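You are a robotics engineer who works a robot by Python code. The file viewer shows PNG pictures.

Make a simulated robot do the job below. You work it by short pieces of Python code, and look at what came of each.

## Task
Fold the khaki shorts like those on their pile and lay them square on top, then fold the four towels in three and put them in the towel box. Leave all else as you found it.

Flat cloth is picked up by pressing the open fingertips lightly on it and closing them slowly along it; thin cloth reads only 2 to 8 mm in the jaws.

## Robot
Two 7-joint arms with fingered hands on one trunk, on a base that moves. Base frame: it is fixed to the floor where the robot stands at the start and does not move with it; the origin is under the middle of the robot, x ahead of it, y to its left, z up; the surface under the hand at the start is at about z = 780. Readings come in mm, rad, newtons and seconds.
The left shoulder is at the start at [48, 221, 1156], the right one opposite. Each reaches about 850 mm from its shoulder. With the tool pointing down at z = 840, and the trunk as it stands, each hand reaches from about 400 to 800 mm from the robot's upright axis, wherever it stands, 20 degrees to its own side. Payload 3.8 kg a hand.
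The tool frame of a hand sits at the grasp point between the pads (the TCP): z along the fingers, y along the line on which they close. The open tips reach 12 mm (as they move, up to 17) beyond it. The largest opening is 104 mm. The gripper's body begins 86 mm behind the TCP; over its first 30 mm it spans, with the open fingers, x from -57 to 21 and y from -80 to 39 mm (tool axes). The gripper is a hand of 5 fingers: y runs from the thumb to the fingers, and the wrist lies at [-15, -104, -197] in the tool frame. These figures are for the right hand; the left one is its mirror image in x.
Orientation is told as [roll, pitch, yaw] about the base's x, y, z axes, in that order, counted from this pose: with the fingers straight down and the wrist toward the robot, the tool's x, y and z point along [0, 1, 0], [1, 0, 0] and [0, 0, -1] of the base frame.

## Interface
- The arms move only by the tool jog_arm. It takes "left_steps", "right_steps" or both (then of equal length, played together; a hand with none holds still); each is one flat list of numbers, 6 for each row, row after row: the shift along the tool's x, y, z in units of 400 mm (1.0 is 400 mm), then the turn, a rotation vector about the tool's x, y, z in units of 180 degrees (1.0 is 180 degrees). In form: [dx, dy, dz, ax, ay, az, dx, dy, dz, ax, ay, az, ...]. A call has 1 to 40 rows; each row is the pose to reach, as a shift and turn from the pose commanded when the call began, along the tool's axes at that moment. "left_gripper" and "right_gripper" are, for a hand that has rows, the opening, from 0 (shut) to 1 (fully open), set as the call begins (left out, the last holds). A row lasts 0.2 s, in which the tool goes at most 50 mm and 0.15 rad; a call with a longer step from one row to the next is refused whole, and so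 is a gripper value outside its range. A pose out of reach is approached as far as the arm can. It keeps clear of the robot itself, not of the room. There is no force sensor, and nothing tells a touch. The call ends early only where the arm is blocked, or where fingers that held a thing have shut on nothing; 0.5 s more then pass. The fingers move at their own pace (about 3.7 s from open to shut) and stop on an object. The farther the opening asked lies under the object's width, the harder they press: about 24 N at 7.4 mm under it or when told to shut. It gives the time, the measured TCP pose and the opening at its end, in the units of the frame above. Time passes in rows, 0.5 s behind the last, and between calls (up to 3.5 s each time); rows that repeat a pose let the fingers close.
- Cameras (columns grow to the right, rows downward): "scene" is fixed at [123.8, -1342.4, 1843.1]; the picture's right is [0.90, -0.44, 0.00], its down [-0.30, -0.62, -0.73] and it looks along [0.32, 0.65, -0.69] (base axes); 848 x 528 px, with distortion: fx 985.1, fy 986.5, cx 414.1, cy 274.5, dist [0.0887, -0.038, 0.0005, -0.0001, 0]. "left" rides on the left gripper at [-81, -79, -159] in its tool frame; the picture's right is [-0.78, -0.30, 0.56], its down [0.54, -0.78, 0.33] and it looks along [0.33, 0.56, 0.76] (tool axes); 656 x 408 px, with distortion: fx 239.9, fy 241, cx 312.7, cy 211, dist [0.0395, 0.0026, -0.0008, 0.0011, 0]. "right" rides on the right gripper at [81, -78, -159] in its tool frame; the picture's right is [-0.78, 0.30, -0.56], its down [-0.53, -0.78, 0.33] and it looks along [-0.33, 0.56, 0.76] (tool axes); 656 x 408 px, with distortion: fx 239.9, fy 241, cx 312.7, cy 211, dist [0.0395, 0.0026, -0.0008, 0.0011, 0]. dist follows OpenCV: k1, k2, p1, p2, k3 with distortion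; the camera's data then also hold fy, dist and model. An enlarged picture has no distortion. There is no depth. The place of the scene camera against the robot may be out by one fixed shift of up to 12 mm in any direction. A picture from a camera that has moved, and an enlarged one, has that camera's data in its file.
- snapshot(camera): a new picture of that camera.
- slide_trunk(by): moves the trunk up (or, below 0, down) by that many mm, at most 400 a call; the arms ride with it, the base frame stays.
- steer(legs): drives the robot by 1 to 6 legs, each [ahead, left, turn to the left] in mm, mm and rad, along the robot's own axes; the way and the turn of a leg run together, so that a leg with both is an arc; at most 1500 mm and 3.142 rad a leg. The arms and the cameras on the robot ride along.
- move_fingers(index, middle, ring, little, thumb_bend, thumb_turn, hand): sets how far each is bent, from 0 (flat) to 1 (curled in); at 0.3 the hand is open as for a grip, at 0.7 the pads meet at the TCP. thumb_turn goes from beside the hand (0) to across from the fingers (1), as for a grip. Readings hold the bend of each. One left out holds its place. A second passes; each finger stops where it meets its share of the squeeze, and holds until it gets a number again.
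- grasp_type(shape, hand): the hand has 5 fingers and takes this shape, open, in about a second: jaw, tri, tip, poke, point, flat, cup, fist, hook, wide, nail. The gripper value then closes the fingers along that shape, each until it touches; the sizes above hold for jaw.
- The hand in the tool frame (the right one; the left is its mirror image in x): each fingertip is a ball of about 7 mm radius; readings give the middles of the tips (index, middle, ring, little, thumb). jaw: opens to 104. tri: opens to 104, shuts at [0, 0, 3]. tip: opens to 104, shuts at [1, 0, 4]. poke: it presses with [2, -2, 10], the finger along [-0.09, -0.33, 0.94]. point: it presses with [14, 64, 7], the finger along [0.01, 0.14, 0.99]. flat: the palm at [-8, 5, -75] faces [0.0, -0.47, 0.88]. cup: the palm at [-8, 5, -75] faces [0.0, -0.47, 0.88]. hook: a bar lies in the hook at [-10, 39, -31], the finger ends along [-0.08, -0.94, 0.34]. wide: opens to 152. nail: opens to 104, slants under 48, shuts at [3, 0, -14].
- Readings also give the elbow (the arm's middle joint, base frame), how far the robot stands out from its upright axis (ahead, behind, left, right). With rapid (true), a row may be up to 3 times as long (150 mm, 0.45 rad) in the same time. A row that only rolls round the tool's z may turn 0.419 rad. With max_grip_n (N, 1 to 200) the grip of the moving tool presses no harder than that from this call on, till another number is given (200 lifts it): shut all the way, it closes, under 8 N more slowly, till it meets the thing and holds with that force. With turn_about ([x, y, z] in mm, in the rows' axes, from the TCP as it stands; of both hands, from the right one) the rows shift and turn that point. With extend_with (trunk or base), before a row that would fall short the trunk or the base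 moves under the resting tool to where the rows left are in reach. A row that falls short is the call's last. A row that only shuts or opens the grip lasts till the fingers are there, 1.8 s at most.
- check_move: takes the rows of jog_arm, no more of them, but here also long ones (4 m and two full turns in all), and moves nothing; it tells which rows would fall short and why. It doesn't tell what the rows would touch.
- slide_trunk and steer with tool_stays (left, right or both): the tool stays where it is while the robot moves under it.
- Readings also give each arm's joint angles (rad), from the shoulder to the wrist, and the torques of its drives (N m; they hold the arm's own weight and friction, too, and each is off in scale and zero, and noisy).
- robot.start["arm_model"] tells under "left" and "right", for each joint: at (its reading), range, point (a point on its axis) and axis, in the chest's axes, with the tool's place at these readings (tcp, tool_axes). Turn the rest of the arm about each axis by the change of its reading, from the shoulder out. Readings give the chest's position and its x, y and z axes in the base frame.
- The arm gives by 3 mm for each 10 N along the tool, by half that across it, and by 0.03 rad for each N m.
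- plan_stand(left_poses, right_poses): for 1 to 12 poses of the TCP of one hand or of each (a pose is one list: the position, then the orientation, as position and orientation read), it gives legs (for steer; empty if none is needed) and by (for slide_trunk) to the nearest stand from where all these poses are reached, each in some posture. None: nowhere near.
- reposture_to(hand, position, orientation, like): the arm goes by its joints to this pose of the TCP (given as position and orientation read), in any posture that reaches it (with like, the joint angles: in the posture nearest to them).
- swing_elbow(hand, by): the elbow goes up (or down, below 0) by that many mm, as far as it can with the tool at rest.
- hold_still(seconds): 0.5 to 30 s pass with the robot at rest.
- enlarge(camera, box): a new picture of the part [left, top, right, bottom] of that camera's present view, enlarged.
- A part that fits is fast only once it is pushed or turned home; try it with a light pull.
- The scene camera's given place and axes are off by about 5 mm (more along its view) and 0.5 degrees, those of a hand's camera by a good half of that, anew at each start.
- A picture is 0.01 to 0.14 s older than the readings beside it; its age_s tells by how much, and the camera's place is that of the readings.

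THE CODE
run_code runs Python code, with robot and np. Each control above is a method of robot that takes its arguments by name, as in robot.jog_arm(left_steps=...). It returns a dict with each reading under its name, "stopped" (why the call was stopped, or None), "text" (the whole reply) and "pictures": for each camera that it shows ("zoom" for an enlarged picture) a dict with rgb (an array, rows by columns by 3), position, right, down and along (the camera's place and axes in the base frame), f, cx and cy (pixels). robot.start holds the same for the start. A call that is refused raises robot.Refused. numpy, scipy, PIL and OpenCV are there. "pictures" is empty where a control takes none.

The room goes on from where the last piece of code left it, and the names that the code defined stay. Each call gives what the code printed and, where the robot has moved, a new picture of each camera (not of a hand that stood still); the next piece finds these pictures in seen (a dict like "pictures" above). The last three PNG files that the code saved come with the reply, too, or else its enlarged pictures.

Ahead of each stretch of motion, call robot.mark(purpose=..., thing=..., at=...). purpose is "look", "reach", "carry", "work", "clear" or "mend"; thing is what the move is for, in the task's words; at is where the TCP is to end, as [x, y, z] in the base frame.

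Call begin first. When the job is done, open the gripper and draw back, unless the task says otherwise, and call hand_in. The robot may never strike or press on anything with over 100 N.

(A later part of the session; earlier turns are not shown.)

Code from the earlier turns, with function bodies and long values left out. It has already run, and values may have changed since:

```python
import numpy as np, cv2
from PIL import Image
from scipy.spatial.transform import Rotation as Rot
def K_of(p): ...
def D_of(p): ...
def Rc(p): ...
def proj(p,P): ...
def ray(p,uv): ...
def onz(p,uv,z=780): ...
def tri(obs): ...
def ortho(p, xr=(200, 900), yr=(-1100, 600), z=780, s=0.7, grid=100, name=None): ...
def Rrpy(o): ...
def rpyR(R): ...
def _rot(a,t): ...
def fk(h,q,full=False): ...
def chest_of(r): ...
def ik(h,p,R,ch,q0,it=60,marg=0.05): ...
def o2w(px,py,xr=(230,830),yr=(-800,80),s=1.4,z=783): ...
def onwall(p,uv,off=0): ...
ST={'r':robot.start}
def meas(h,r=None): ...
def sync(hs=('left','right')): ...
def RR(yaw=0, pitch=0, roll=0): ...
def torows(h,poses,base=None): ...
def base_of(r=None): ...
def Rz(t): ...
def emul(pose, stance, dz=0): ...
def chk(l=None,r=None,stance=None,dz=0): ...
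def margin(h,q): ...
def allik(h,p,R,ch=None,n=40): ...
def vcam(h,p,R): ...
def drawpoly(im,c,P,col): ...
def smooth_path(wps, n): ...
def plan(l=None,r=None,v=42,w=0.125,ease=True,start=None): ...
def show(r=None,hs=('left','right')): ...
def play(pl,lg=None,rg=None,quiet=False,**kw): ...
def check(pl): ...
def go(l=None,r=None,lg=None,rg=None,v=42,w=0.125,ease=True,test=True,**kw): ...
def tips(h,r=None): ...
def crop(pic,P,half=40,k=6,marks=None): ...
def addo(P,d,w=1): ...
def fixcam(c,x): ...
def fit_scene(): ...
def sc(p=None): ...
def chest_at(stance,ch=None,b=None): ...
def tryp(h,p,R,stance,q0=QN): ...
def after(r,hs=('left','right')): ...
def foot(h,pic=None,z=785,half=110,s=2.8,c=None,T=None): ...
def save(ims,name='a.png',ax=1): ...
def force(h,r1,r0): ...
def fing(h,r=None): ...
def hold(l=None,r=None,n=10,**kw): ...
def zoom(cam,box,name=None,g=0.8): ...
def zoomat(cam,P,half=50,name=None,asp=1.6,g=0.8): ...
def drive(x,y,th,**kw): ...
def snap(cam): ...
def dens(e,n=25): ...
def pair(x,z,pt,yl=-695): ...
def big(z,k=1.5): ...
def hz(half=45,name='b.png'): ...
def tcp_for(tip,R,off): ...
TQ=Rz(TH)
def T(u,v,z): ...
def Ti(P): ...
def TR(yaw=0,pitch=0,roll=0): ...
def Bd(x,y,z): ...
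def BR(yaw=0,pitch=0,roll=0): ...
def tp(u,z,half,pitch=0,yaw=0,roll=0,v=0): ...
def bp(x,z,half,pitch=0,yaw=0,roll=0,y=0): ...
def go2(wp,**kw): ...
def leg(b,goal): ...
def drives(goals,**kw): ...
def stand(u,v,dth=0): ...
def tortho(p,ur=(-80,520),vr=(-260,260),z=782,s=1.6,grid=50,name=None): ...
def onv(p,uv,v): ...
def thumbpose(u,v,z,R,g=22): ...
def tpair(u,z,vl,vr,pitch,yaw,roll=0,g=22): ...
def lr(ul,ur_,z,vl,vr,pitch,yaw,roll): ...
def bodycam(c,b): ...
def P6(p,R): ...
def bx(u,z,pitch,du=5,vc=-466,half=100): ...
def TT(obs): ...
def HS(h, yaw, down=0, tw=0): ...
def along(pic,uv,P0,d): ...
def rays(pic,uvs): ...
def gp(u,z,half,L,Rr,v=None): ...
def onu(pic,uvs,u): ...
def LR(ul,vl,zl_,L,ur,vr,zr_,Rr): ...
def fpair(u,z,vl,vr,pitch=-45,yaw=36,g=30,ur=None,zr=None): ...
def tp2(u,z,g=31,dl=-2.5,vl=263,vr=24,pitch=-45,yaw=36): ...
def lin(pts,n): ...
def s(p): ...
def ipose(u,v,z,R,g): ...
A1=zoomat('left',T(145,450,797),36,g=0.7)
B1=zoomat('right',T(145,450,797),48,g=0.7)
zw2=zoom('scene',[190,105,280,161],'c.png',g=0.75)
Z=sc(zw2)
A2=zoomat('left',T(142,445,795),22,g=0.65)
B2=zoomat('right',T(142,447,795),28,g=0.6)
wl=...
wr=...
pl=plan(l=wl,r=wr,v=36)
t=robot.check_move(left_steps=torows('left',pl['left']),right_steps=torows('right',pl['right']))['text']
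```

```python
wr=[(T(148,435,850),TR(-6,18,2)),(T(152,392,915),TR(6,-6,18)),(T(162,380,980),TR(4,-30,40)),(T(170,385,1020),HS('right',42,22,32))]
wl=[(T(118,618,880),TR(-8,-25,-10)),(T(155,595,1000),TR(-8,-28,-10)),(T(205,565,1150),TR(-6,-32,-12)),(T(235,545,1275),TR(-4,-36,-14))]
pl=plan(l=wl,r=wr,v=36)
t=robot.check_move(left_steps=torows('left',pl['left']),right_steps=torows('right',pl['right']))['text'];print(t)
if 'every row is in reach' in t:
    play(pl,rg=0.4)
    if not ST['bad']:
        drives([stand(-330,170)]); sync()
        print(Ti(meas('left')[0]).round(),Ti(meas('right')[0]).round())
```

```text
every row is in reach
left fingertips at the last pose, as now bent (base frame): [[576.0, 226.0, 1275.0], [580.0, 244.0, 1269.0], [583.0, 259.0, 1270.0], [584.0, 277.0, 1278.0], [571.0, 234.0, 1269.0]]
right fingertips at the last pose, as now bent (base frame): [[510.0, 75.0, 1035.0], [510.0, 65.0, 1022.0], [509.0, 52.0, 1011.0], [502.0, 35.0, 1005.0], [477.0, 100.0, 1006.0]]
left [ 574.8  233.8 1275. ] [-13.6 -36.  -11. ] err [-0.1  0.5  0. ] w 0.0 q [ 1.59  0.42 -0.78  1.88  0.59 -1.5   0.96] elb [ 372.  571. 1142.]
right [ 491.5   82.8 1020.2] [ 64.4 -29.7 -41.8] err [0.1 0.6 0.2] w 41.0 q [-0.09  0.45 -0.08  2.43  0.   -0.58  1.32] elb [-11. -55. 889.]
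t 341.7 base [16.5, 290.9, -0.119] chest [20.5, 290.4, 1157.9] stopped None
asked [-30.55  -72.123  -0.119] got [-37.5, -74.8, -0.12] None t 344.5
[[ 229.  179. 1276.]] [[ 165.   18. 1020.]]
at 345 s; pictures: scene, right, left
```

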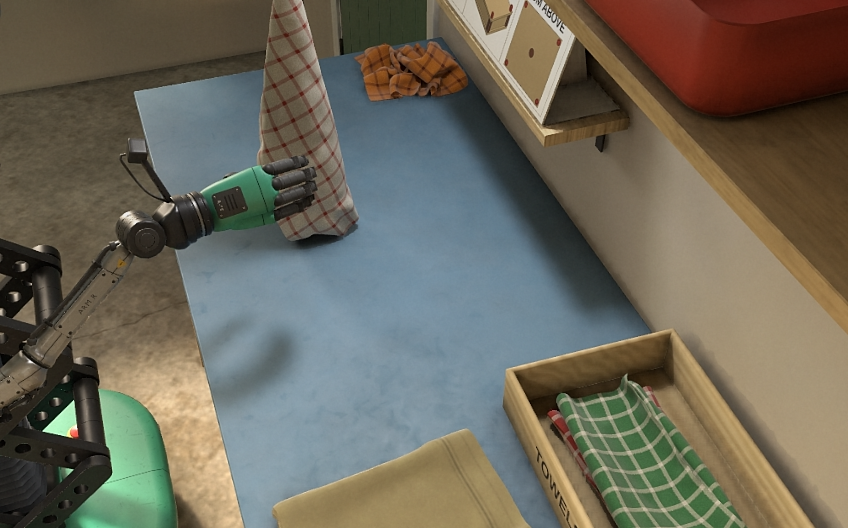

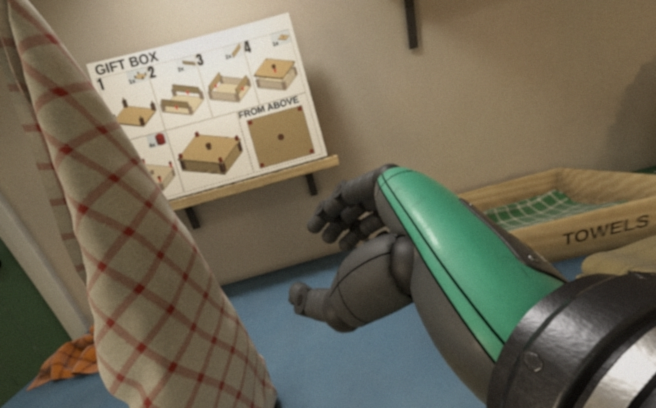

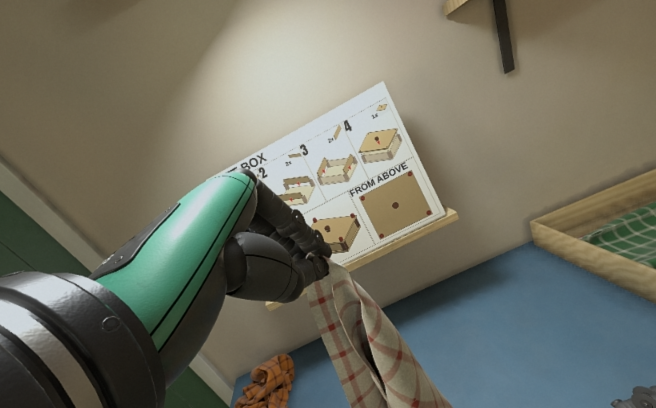

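```python
zl=zoom('left',[270,235,480,408],'a.png',g=0.7)
zr=zoom('right',[0,0,300,408],None,g=0.7)
Image.fromarray(cv2.resize(zr['g'],None,fx=1.8,fy=1.8,interpolation=cv2.INTER_CUBIC)).save('b.png')
zs=zoom('scene',[160,0,460,250],'c.png',g=0.75)
```

```text
at 349 s; pictures: a.png, b.png, c.png
```

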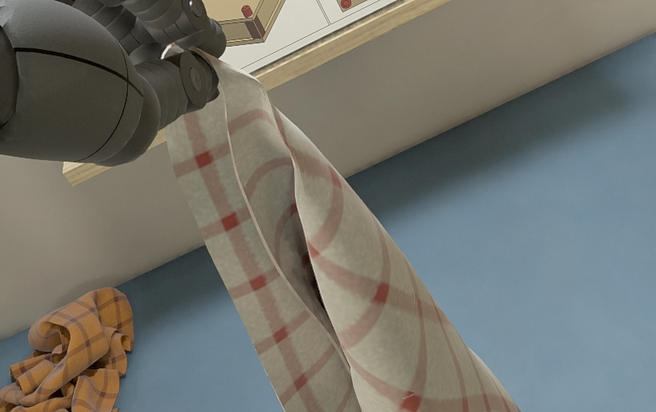

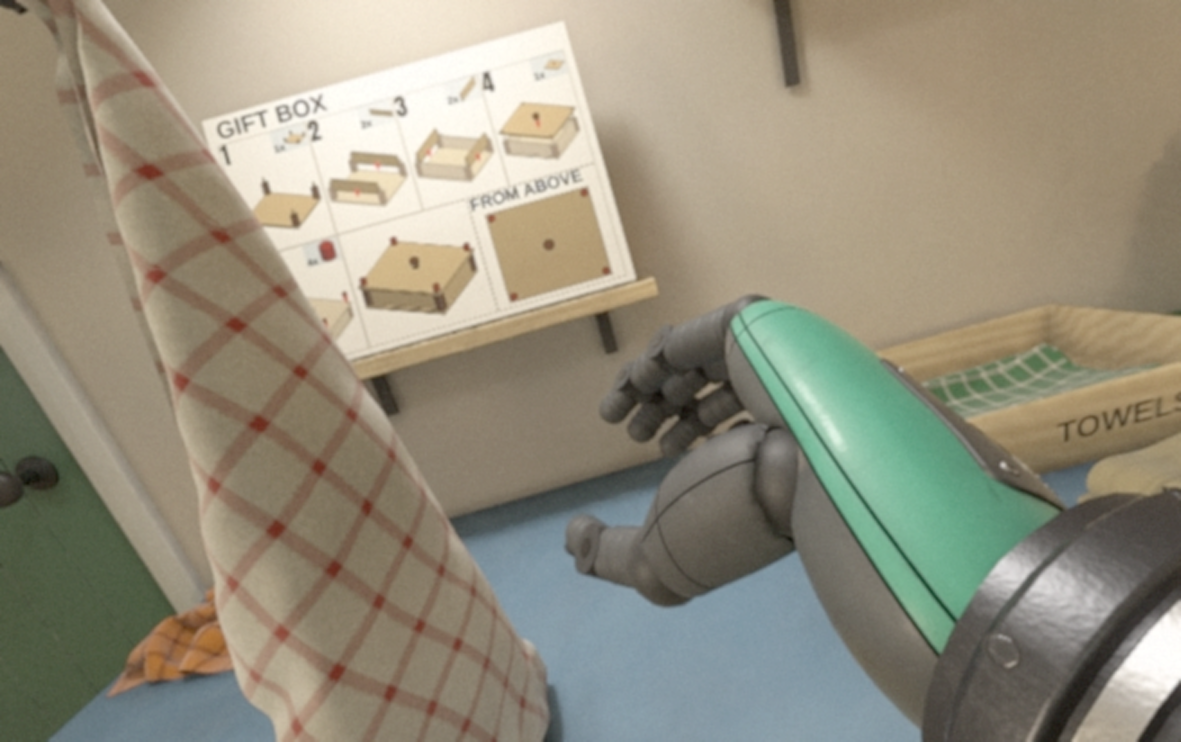

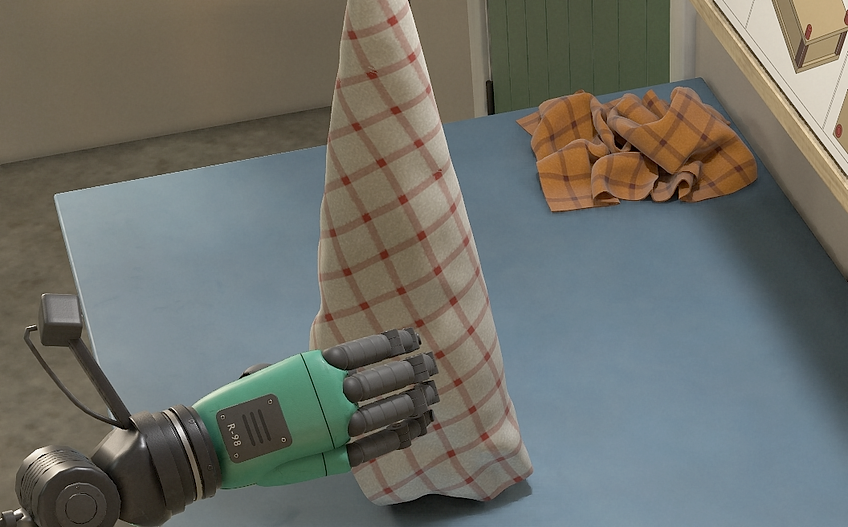

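```python
st=base_of()
for yaw,dn,tw in ((0,10,165),(15,10,165),(30,10,165),(15,20,150),(30,15,150)):
    R=HS('left',yaw,dn,tw)
    pl=plan(l=[(T(235,195,1278),R)],v=36)
    t=robot.check_move(left_steps=torows('left',pl['left']))['text'].split('\n')[0]
    print(yaw,dn,tw,len(pl['left']),t[:200]);tryp('left',T(235,195,1278),R,st,ST['r']['left_joint angles'])
print((TQ.T@HS('left',15,10,165)).round(2))
```

```text
0 10 165 14 every row is in reach
left [ 533. -114. 1278.] err 0.1 0.0 [ 1.7   0.81 -1.11  2.07  0.66 -0.78 -0.26] elb [ 271.  416. 1165.] wr [ 375.  134. 1300.]
15 10 165 13 every row is in reach
left [ 533. -114. 1278.] err 0.0 0.0 [ 1.79  0.66 -1.2   2.07  0.42 -1.13 -0.05] elb [ 294.  382. 1184.] wr [ 355.   79. 1300.]
30 10 165 13 every row is in reach
left [ 533. -114. 1278.] err 0.0 0.0 [ 1.91  0.5  -1.33  1.98  0.33 -1.45  0.08] elb [ 312.  337. 1215.] wr [ 349.   21. 1300.]
15 20 150 11 every row is in reach
left [ 533. -114. 1278.] err 0.0 0.0 [ 1.75  0.61 -1.13  2.05  0.39 -1.23  0.21] elb [ 303.  369. 1176.] wr [ 354.   72. 1309.]
30 15 150 11 every row is in reach
left [ 533. -114. 1278.] err 0.0 0.0 [ 1.88  0.47 -1.32  1.98  0.2  -1.52  0.34] elb [ 317.  330. 1206.] wr [ 349.   13. 1291.]
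[[ 0.1   0.29  0.95]
 [ 0.29 -0.92  0.25]
 [ 0.95  0.25 -0.17]]
at 350 s; pictures: scene
```

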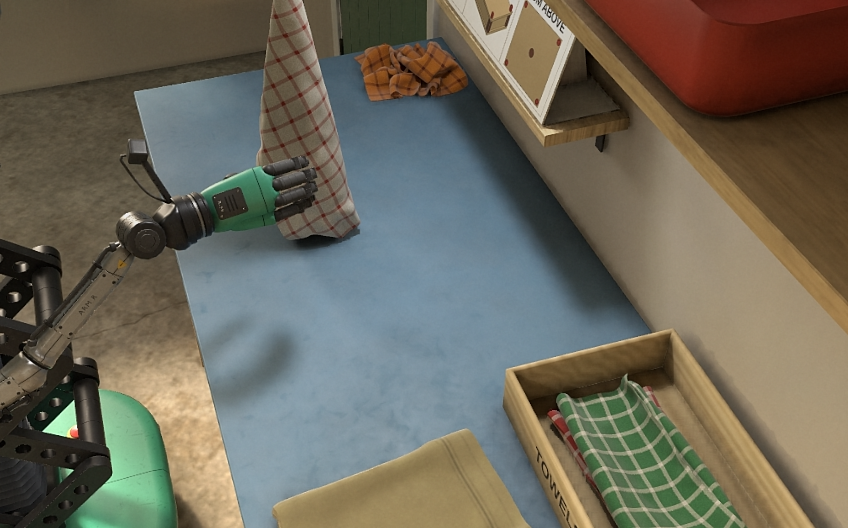

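```python
go(l=[(T(238,190,1305),HS('left',28,10,172))],v=36,w=0.14)
for h in ('left','right'): seen[h]=snap(h)
zr=zoom('right',[0,0,300,408],None,g=0.7)
Image.fromarray(cv2.resize(zr['g'],None,fx=1.6,fy=1.6,interpolation=cv2.INTER_CUBIC)).save('b.png')
zs=zoom('scene',[160,0,460,250],'c.png',g=0.75)
```

```text
left [ 535.1 -122.  1304.5] [ 79.9  -8.  -67.4] err [-0.7 -2.5 -0.5] w 0.0 q [ 1.95  0.48 -1.25  1.91  0.48 -1.4  -0.12] elb [ 312.  216. 1226.]
t 352.5 base [-37.5, -75.2, -0.12] chest [-27.4, -75.9, 1156.6] stopped None
at 353 s; pictures: scene, left, b.png, c.png
```

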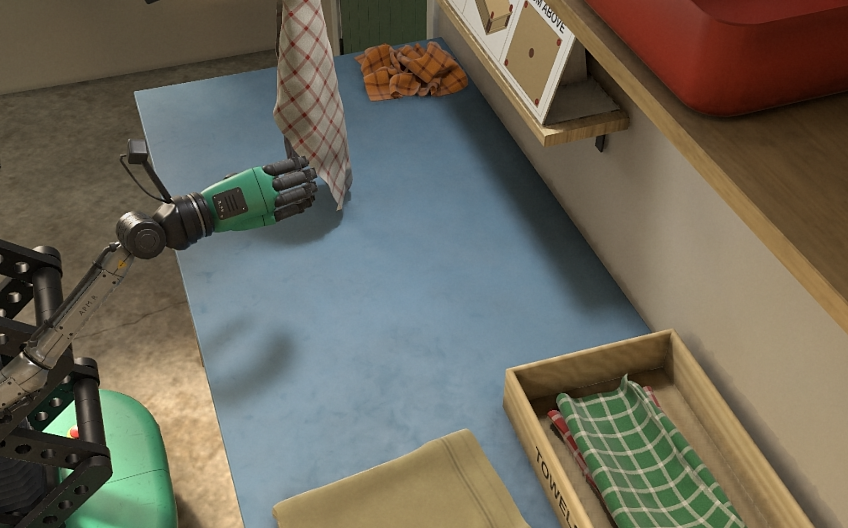

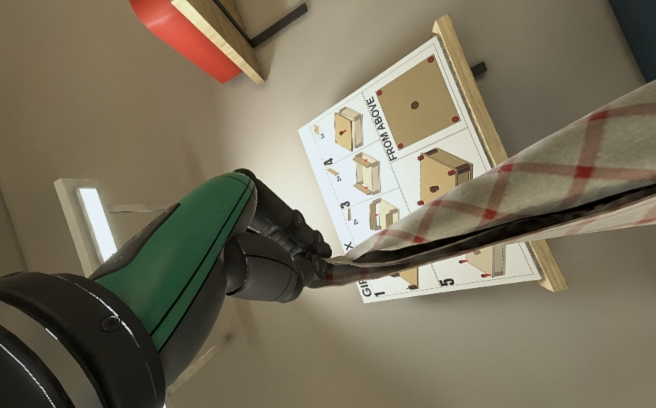

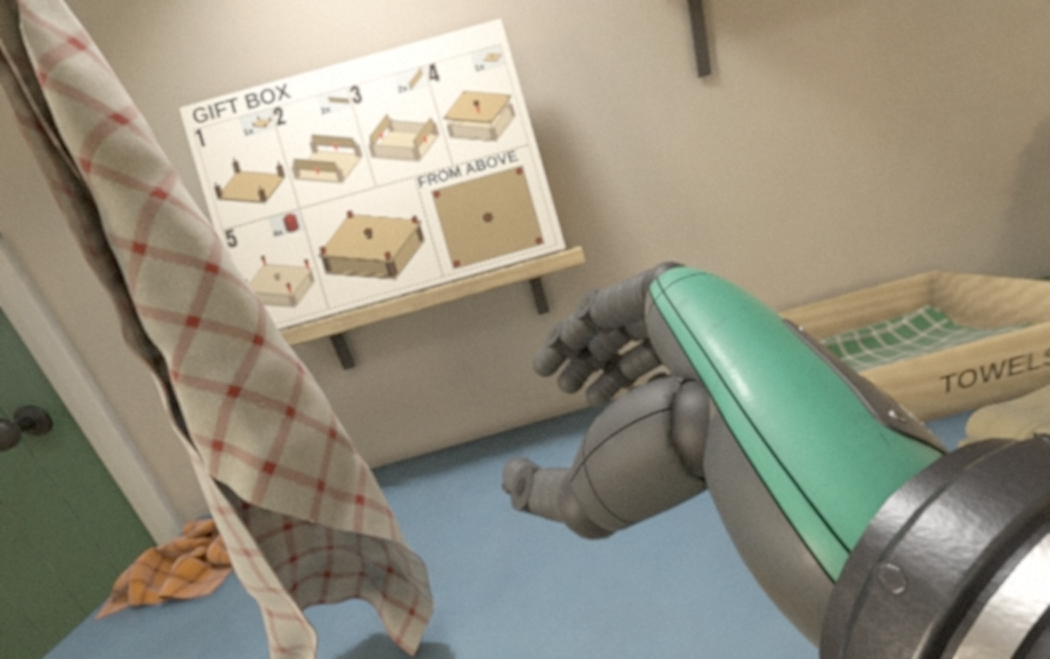

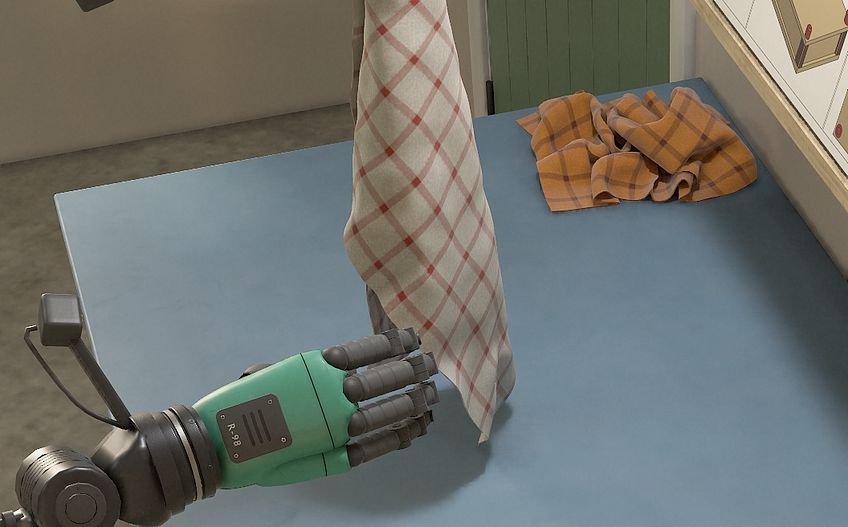

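```python
zr2=zoom('right',[20,210,200,400],None,g=0.7)
zs2=zoom('scene',[250,80,370,215],None,g=0.75)
Image.fromarray(cv2.resize(zr2['g'],None,fx=1.5,fy=1.5,interpolation=cv2.INTER_CUBIC)).save('b.png')
Image.fromarray(zs2['g']).save('c.png')
Z=sc(zs)
print(TT([(Z,(345,238)),(zr,(213/1.6,478/1.6))]),TT([(Z,(483,442)),(zr,(415/1.6,653/1.6))]))
```

```text
([179.3, 176.3, 1020.2], [8.9, 8.9]) ([271.9, 189.7, 780.4], [5.5, 5.5])
at 355 s; pictures: b.png, c.png
```

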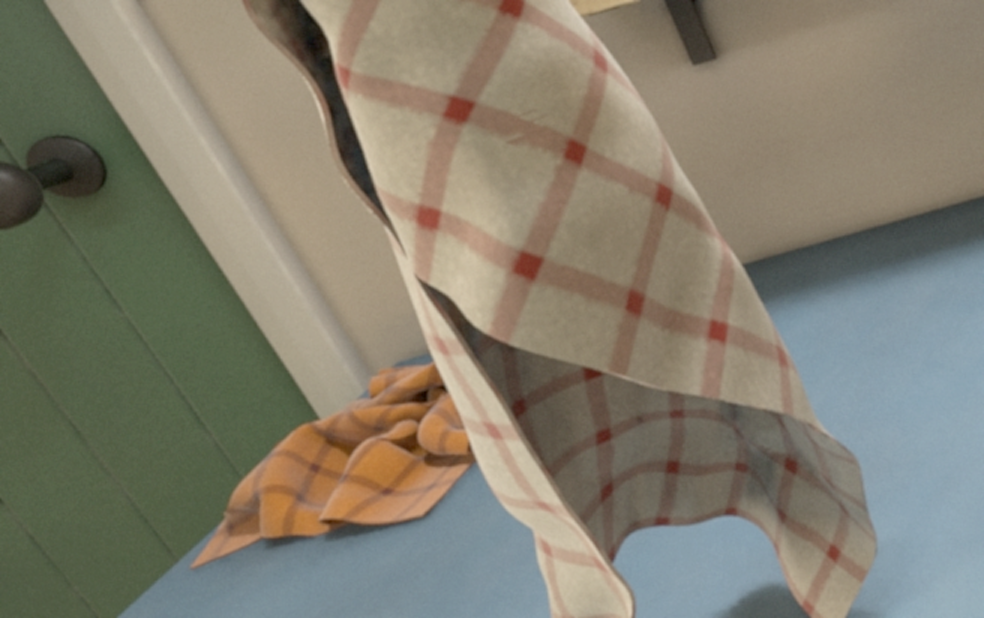

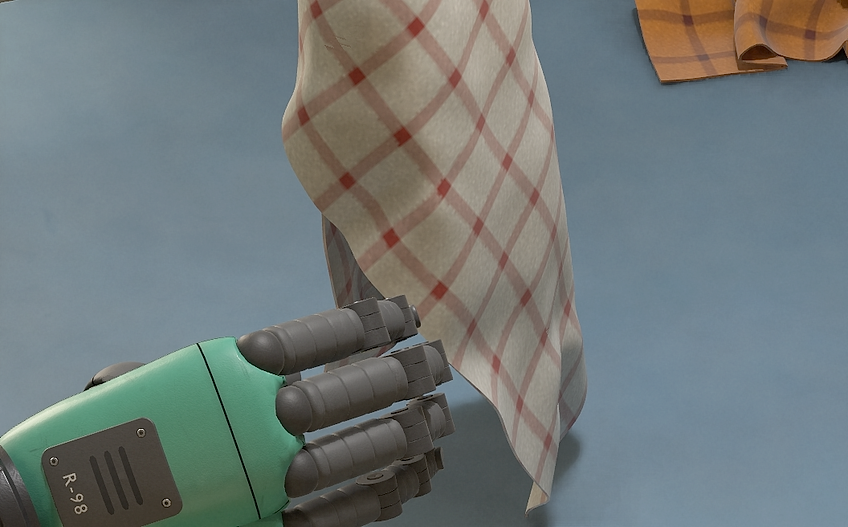

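```python
Z=sc(zs2);k=1.5
for n,a,b in (('A',(428,217),(303,116)),('B',(527,265),(347,181)),('C',(635,300),(392,238)),('D',(717,331),(440,290)),('eB',(500,338),(322,203)),('eC',(620,375),(362,265)),('eD',(710,395),(415,315)),('r2a',(458,110),(357,76)),('r2b',(575,152),(403,136)),('foldb',(418,278),(283,135))):
    print(n,TT([(zr2,(a[0]/k,a[1]/k)),(Z,b)]))
c,rs=rays(zr2,[(418/k,278/k),(470/k,350/k),(560/k,480/k),(330/k,130/k)])
for r in rs: print([(c+r*(u-c[0])/r[0]).round().tolist() for u in (190,205,220)])
```

```text
A ([186.3, 171.5, 1032.1], [12.6, 12.6])
B ([200.7, 166.8, 1004.4], [14.1, 14.1])
C ([216.5, 157.8, 977.8], [11.8, 11.8])
D ([233.6, 151.3, 950.7], [9.7, 9.7])
eB ([192.2, 176.6, 989.5], [13.8, 13.8])
eC ([205.6, 165.4, 961.3], [10.9, 10.9])
eD ([224.4, 157.9, 934.6], [8.5, 8.5])
r2a ([206.2, 165.9, 1051.0], [14.7, 14.7])
r2b ([221.7, 155.4, 1026.7], [13.4, 13.4])
foldb ([179.4, 176.4, 1020.6], [11.3, 11.3])
[[190.0, 195.0, 1024.0], [205.0, 209.0, 1018.0], [220.0, 224.0, 1012.0]]
[[190.0, 193.0, 1000.0], [205.0, 207.0, 992.0], [220.0, 221.0, 984.0]]
[[190.0, 189.0, 953.0], [205.0, 203.0, 941.0], [220.0, 216.0, 930.0]]
[[190.0, 196.0, 1068.0], [205.0, 210.0, 1066.0], [220.0, 224.0, 1063.0]]
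at 355 s; pictures: none, as the robot has not moved
```

```python
robot.mark(purpose='reach',thing='white towel',at=list(T(232,80,985)))
RRh=HS('right',4,0,8)
wl=[(T(248,115,1305),HS('left',50,10,172))];wr=[(T(160,72,985),RRh)]
pl=plan(l=wl,r=wr,v=16,w=0.09)
t=robot.check_move(left_steps=torows('left',pl['left']),right_steps=torows('right',pl['right']))['text'];print(len(pl['left']),t.split('\n')[0])
if 'every row is in reach' in t:
    play(pl,rg=0.35)
    for h in ('left','right'): seen[h]=snap(h)
    zr2=zoomat('right',T(205,85,985),80,'b.png',g=0.7)
    zs2=zoomat('scene',T(205,85,985),70,'c.png',g=0.75)
```

```text
12 every row is in reach
left [ 536.8 -196.8 1304.7] [ 80.   -7.9 -45.6] err [-0.1 -1.6 -0.3] w 0.0 q [ 2.08 -0.04 -1.42  1.37  0.38 -1.7   0.02] elb [ 300.   68. 1264.]
right [ 443.7 -228.2  985.2] [ 90.2  -7.9 -92.7] err [-0.7 -0.7  0.2] w 37.8 q [ 0.26  0.22 -0.87  2.03 -1.38 -1.5   2.68] elb [  34. -349.  868.]
t 359.3 base [-37.5, -75.2, -0.12] chest [-28.2, -75.3, 1158.2] stopped None
at 360 s; pictures: scene, right, left, b.png, c.png
```

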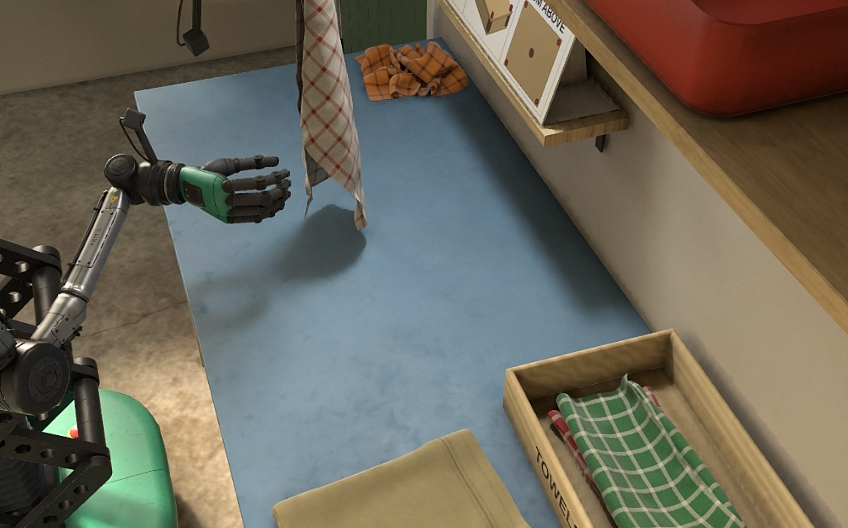

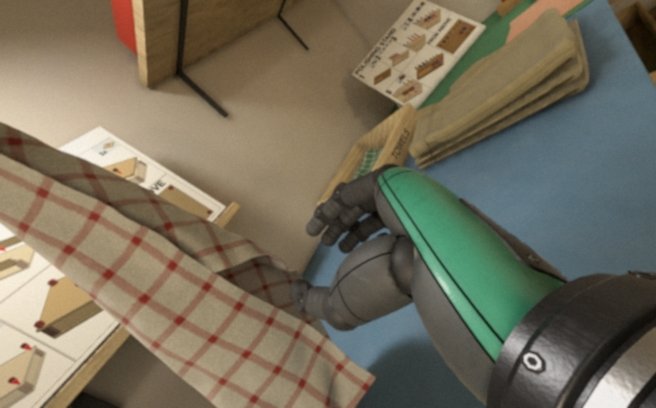

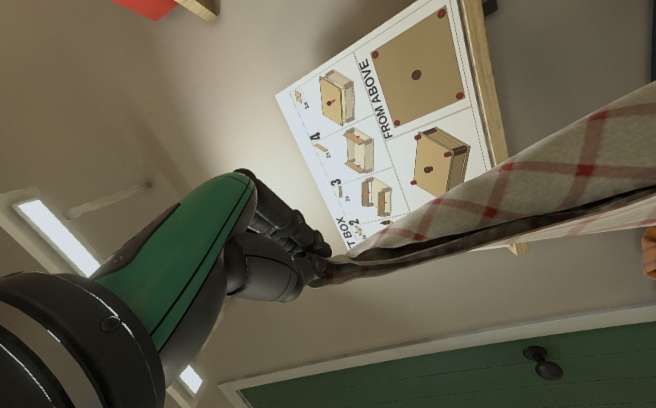

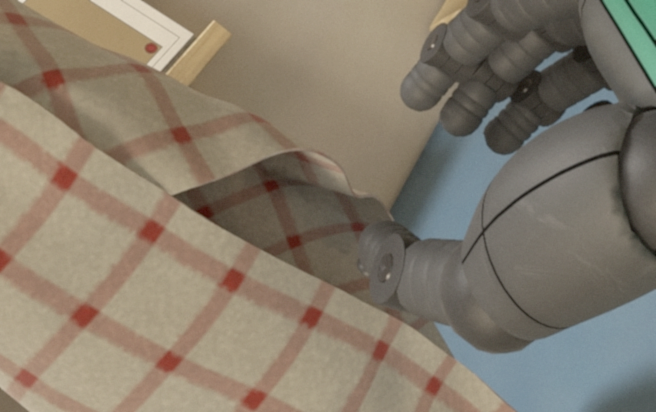

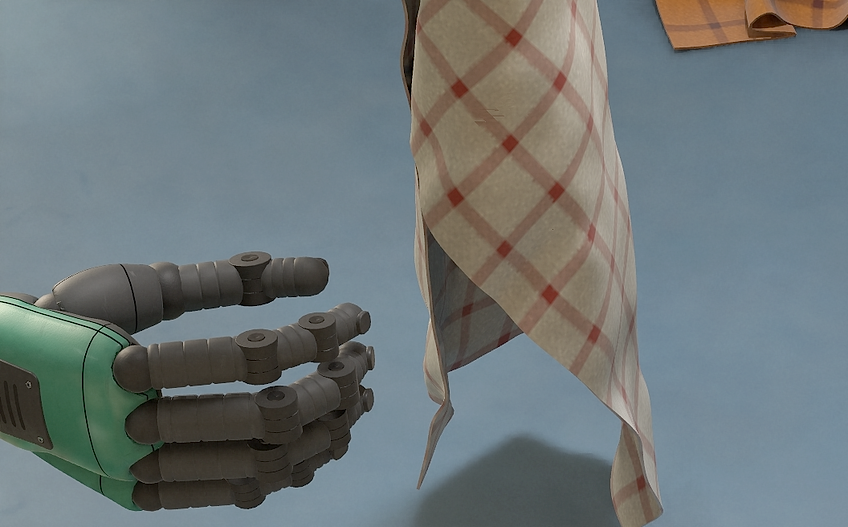

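```python
Z=sc(zs2)
for n,a,b in (('A',(180,134),(425,128)),('B',(255,116),(455,198)),('eB',(288,152),(430,228)),('eC',(335,170),(475,283)),('eD',(355,192),(522,330)),('r2',(52,78),(422,22))):
    print(n,TT([(zr2,a),(Z,b)]))
print(Ti(tips('right')).round())
print(onu(zr2,[(175,197),(250,245),(360,300)],200).round())
```

```text
A ([211.5, 92.6, 1040.8], [0.7, 0.7])
B ([216.0, 70.2, 1023.2], [0.0, 0.0])
eB ([206.6, 76.5, 1007.4], [0.2, 0.2])
eC ([220.0, 66.4, 985.1], [0.2, 0.2])
eD ([236.7, 61.0, 965.1], [2.8, 2.8])
r2 ([216.0, 100.6, 1082.1], [0.8, 0.8])
[[166.  47. 994.]
 [166.  45. 978.]
 [161.  42. 961.]
 [150.  37. 946.]
 [160.  97. 982.]]
[[ 200.  111. 1030.]
 [ 200.  110. 1002.]
 [ 200.  105.  960.]]
at 360 s; pictures: none, as the robot has not moved
```

```python
RRh=HS('right',-3,-4,5)
go(r=[(T(200,68,992),HS('right',0,-2,6)),(T(235,61,996),RRh)],v=14,rg=0.3)
print(Ti(tips('right')).round())
for h in ('left','right'): seen[h]=snap(h)
zr2=zoomat('right',meas('right')[0],70,'b.png',g=0.65)
zs2=zoomat('scene',T(225,65,995),60,'c.png',g=0.75)
```

```text
right [ 517.8 -249.   995.2] [  93.9   -5.  -100. ] err [ 0.2 -1.7 -0.8] w 30.8 q [ 0.45  0.09 -0.78  1.73 -1.36 -1.5   2.8 ] elb [  95. -318.  881.]
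t 362.8 base [-37.5, -75.2, -0.12] chest [-27.9, -75.5, 1158.0] stopped None
[[ 238.   37. 1004.]
 [ 238.   36.  987.]
 [ 236.   34.  971.]
 [ 225.   31.  954.]
 [ 240.   82.  992.]]
at 363 s; pictures: scene, right, b.png, c.png
```

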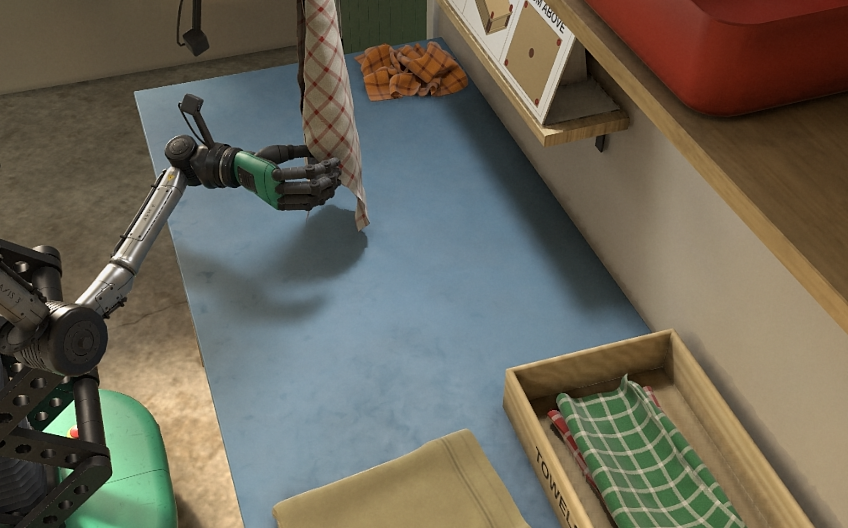

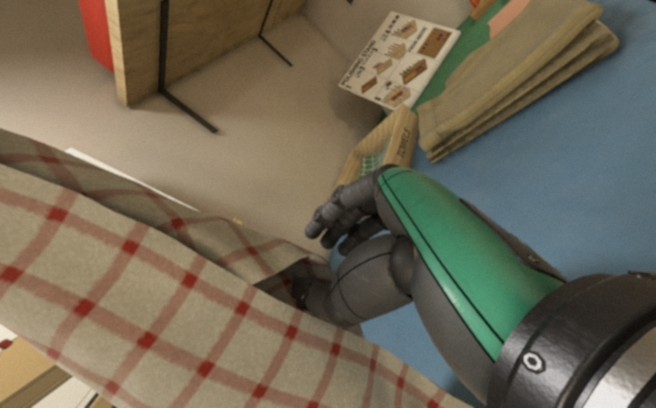

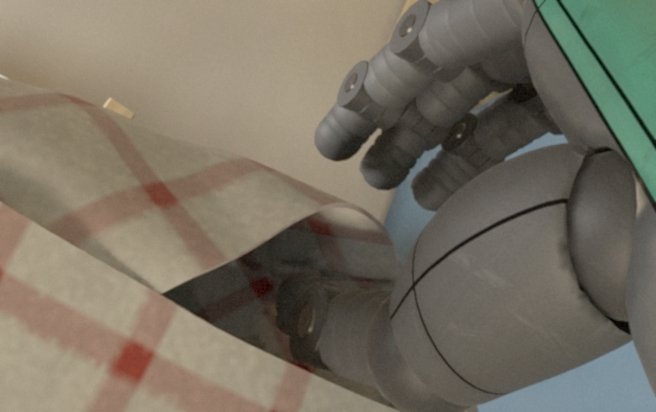

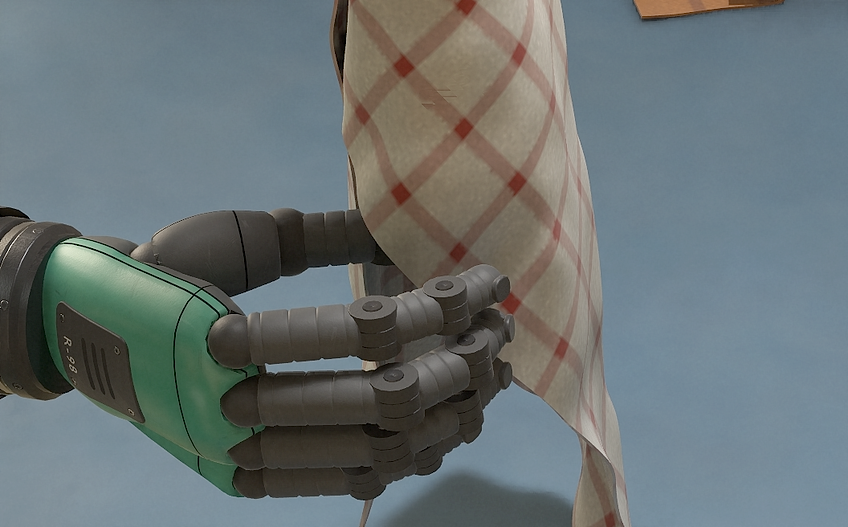

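```python
hold(r=(T(236,62,997),RRh),n=6,rg=0)
fing('right')
d0=np.linalg.norm(meas('left')[0]-meas('right')[0]);print(d0)
robot.mark(purpose='work',thing='white towel',at=list(T(250,-50,1130)))
wl=[(T(215,165,1268),HS('left',32,10,165)),(T(175,215,1215),HS('left',10,15,150))]
wr=[(T(240,-10,1030),HS('right',28,8,40)),(T(250,-60,1125),TR(62,-62,0))]
pl=plan(l=wl,r=wr,v=24)
print([round(np.linalg.norm(a[0]-b[0])) for a,b in zip(pl['left'],pl['right'])])
t=robot.check_move(left_steps=torows('left',pl['left']),right_steps=torows('right',pl['right']))['text'];print(t.split('\n')[0])
if 'every row is in reach' in t and max(np.linalg.norm(a[0]-b[0]) for a,b in zip(pl['left'],pl['right']))<d0+2:
    play(pl)
    zs=zoom('scene',[170,0,490,260],'c.png',g=0.75)
```

```text
right [ 518.6 -248.1  996.6] [  93.8   -5.1 -100. ] err [-0.1 -1.7 -0.4] w 0.0 q [ 0.46  0.08 -0.78  1.73 -1.36 -1.5   2.79] elb [  96. -317.  882.]
t 365.8 base [-37.5, -75.2, -0.12] chest [-27.8, -75.5, 1158.0] stopped None
  right w 0.0 bend [0.71, 0.71, 0.72, 0.72, 0.7, 1.0] tips [[8, 0, 2], [-12, 1, 4], [-28, 0, 0], [-43, 2, -12], [-2, -8, 4]]
312.4957279707997
[310, 307, 303, 301, 299, 298, 297, 296, 295, 295, 294, 295, 295, 296, 297, 298, 298, 299]
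every row is in reach
left [ 476.8  -89.5 1214.8] [ 72.9 -28.6 -78.1] err [ 0.6 -2.3 -0.2] w 0.0 q [ 1.71  0.88 -1.3   2.4   0.2  -1.16  0.4 ] elb [ 270.  319. 1162.]
right [ 518.2 -370.5 1124.5] [  0.  -62.1  55.2] err [ 0.1 -1.3 -0.5] w 0.0 q [ 0.73  0.61  0.04  1.5  -1.08  1.15  2.11] elb [ 121. -487.  972.]
t 370.4 base [-37.5, -75.2, -0.12] chest [-27.7, -75.8, 1157.7] stopped None
at 371 s; pictures: scene, right, left, c.png
```

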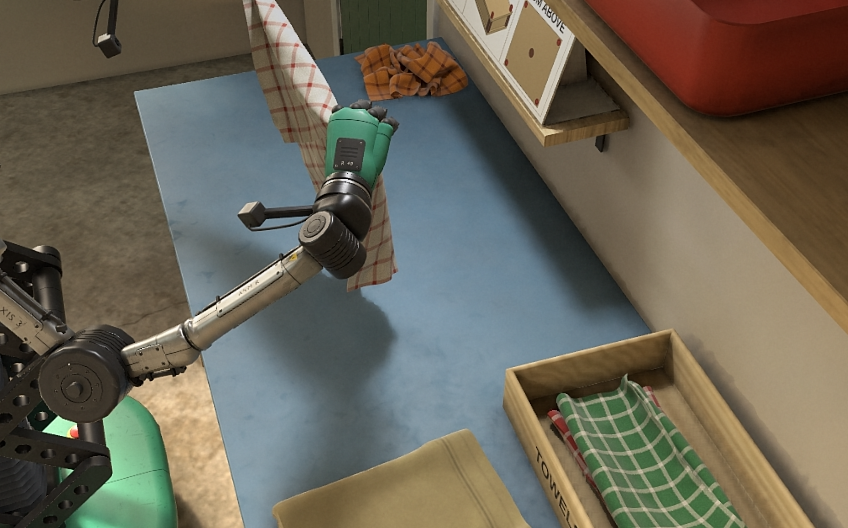

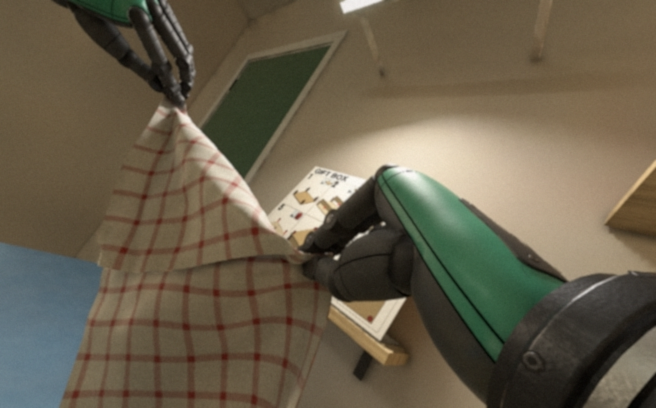

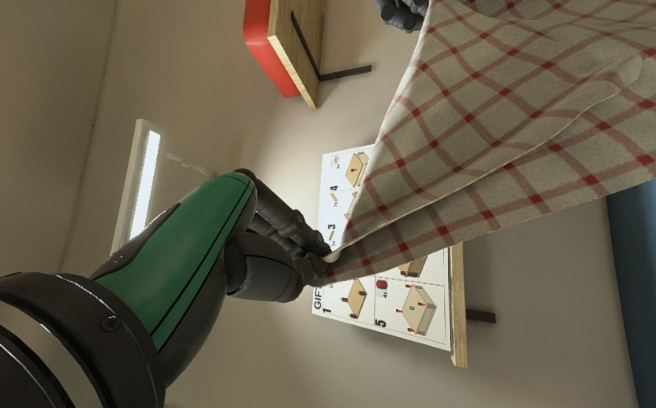

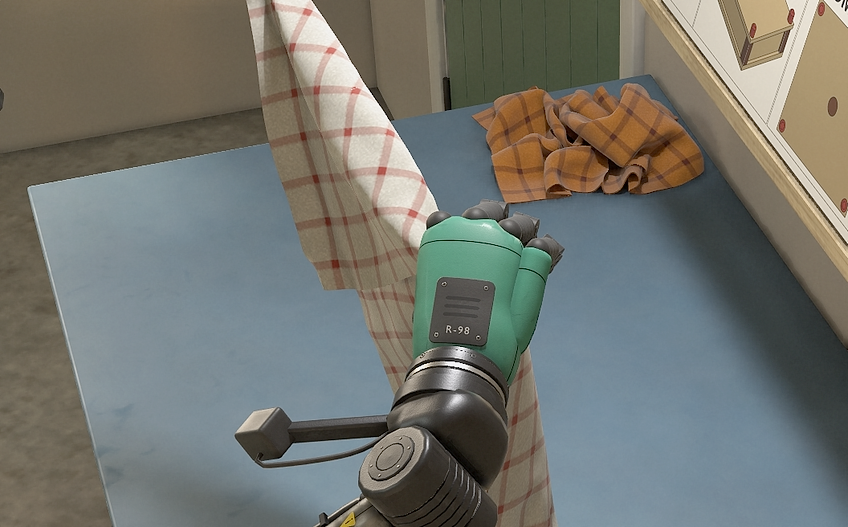

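```python
wl=[(T(145,190,1150),HS('left',14,14,158)),(T(100,135,1058),HS('left',20,10,165))]
wr=[(T(272,-30,990),TR(58,-54,0)),(T(283,42,836),TR(54,-45,0))]
pl=plan(l=wl,r=wr,v=28)
print([round(np.linalg.norm(a[0]-b[0])) for a,b in zip(pl['left'],pl['right'])])
t=robot.check_move(left_steps=torows('left',pl['left']),right_steps=torows('right',pl['right']))['text'];print(t.split('\n')[0])
if 'every row is in reach' in t and max(np.linalg.norm(a[0]-b[0]) for a,b in zip(pl['left'],pl['right']))<d0+2:
    play(pl)
    zs=zoom('scene',[150,40,470,300],'c.png',g=0.75)
```

```text
[299, 300, 300, 300, 300, 300, 300, 300, 299, 299, 300, 301, 302]
every row is in reach
left [ 391.9 -159.7 1057.4] [ 79.7 -14.6 -74.1] err [-0.4 -1.9 -0.6] w 0.0 q [ 1.53  0.4  -1.72  2.38 -0.28 -1.73  0.34] elb [ 321.  192. 1099.]
right [ 562.7 -272.4  835.2] [ -0.1 -45.3  47.2] err [-0.3 -0.6 -0.8] w 0.0 q [ 0.51  0.37 -0.2   1.31 -1.38  0.88  1.76] elb [  99. -415.  909.]
t 376.1 base [-37.5, -75.2, -0.12] chest [-27.9, -75.9, 1158.1] stopped None
at 376 s; pictures: scene, right, left, c.png
```

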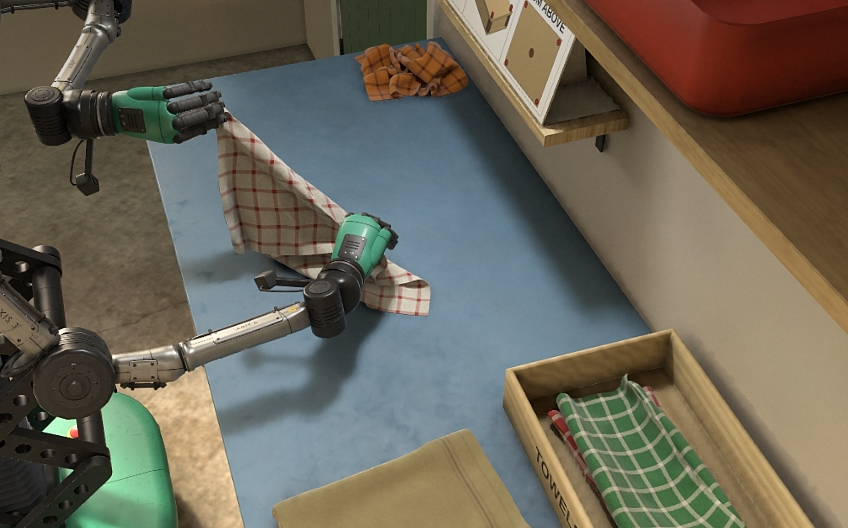

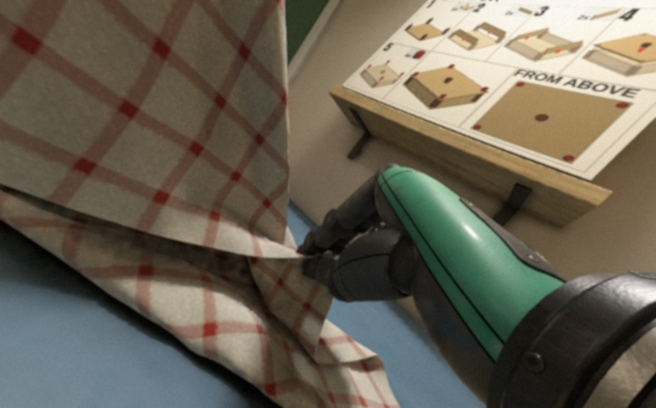

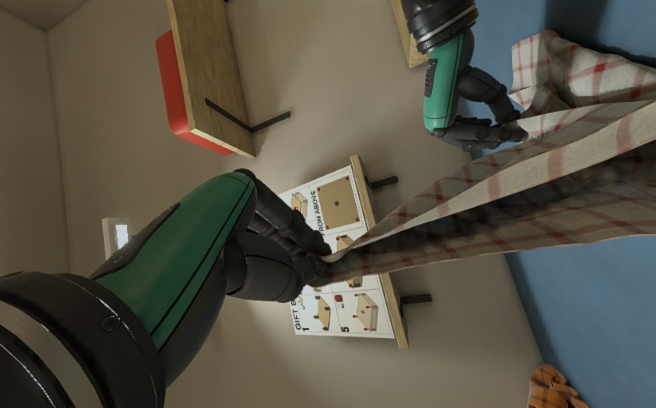

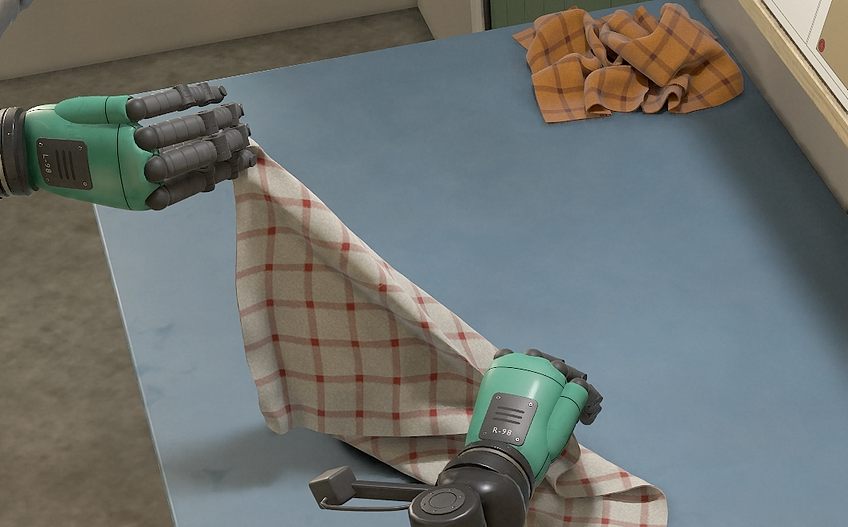

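```python
robot.mark(purpose='clear',thing='white towel',at=list(T(215,-20,865)))
hold(r=(T(283,44,834),TR(54,-45,0)),n=4,rg=0.3)
go(r=[(T(262,10,834),TR(52,-45,0)),(T(200,-10,862),TR(42,-48,6)),(T(110,10,885),HS('right',34,26,55))],v=[16,28,32])
for h in ('left','right'): seen[h]=snap(h)
zs=zoom('scene',[150,80,470,340],'c.png',g=0.75)
```

```text
right [ 562.7 -271.   833.7] [ -0.2 -45.2  47.2] err [-0.5 -1.2 -0.3] w 30.8 q [ 0.51  0.37 -0.2   1.3  -1.38  0.87  1.75] elb [ 100. -415.  909.]
t 377.4 base [-37.5, -75.2, -0.12] chest [-27.9, -75.8, 1158.1] stopped None
right [ 387.3 -284.7  884.7] [ 49.5 -47.4 -30.7] err [-0.1 -1.6 -0.3] w 32.4 q [-0.46  0.12  0.02  2.23 -1.27  0.18  1.94] elb [-157. -319.  897.]
t 380.6 base [-37.5, -75.2, -0.12] chest [-27.8, -75.7, 1157.8] stopped None
at 381 s; pictures: scene, right, c.png
```

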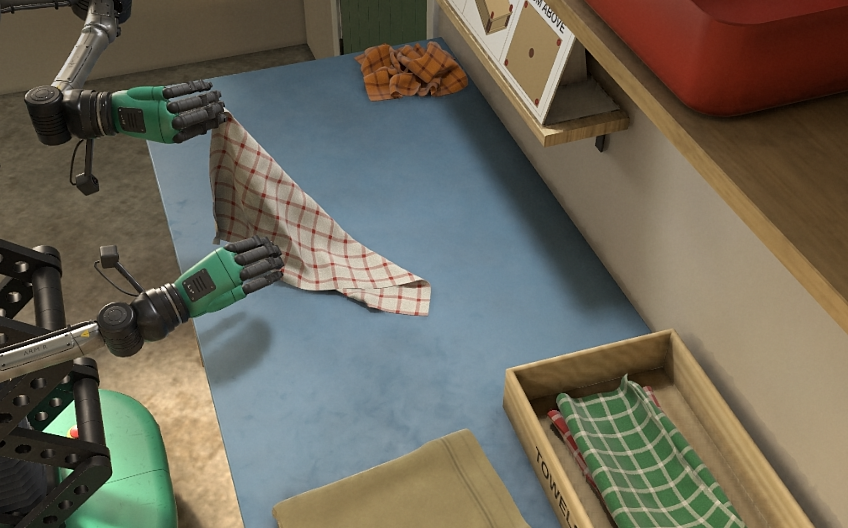

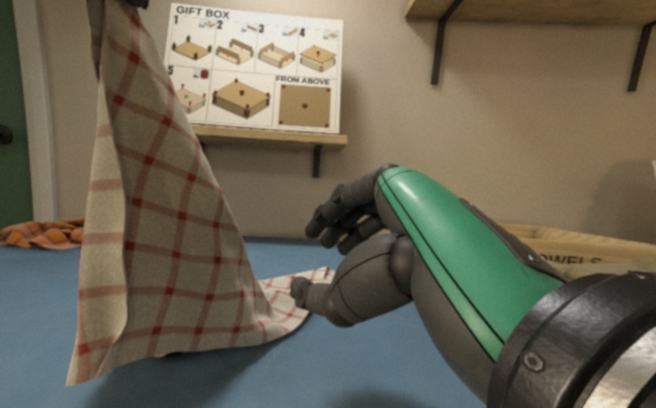

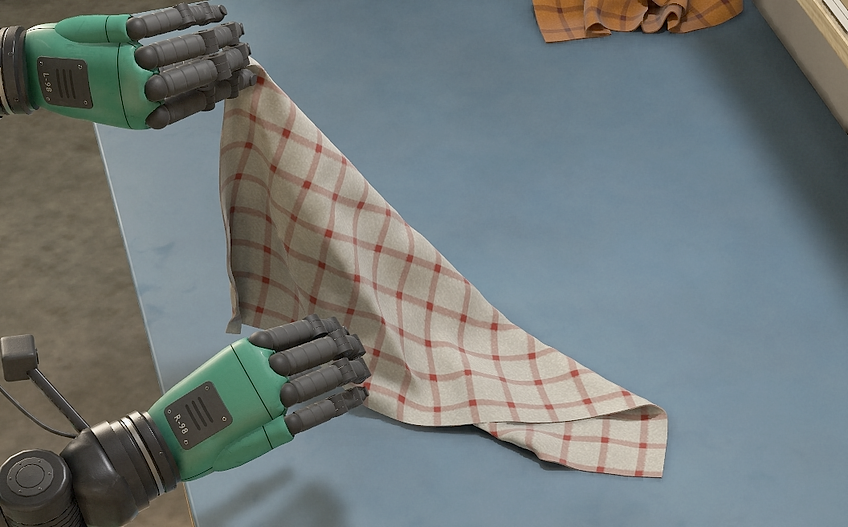

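```python
zr2=zoom('right',[30,250,200,400],'b.png',g=0.7)
zs2=zoom('scene',[185,190,265,255],'c.png',g=0.7)
zl2=zoom('left',[480,80,656,280],'a.png',g=0.7)
```

```text
at 381 s; pictures: b.png, c.png, a.png
```

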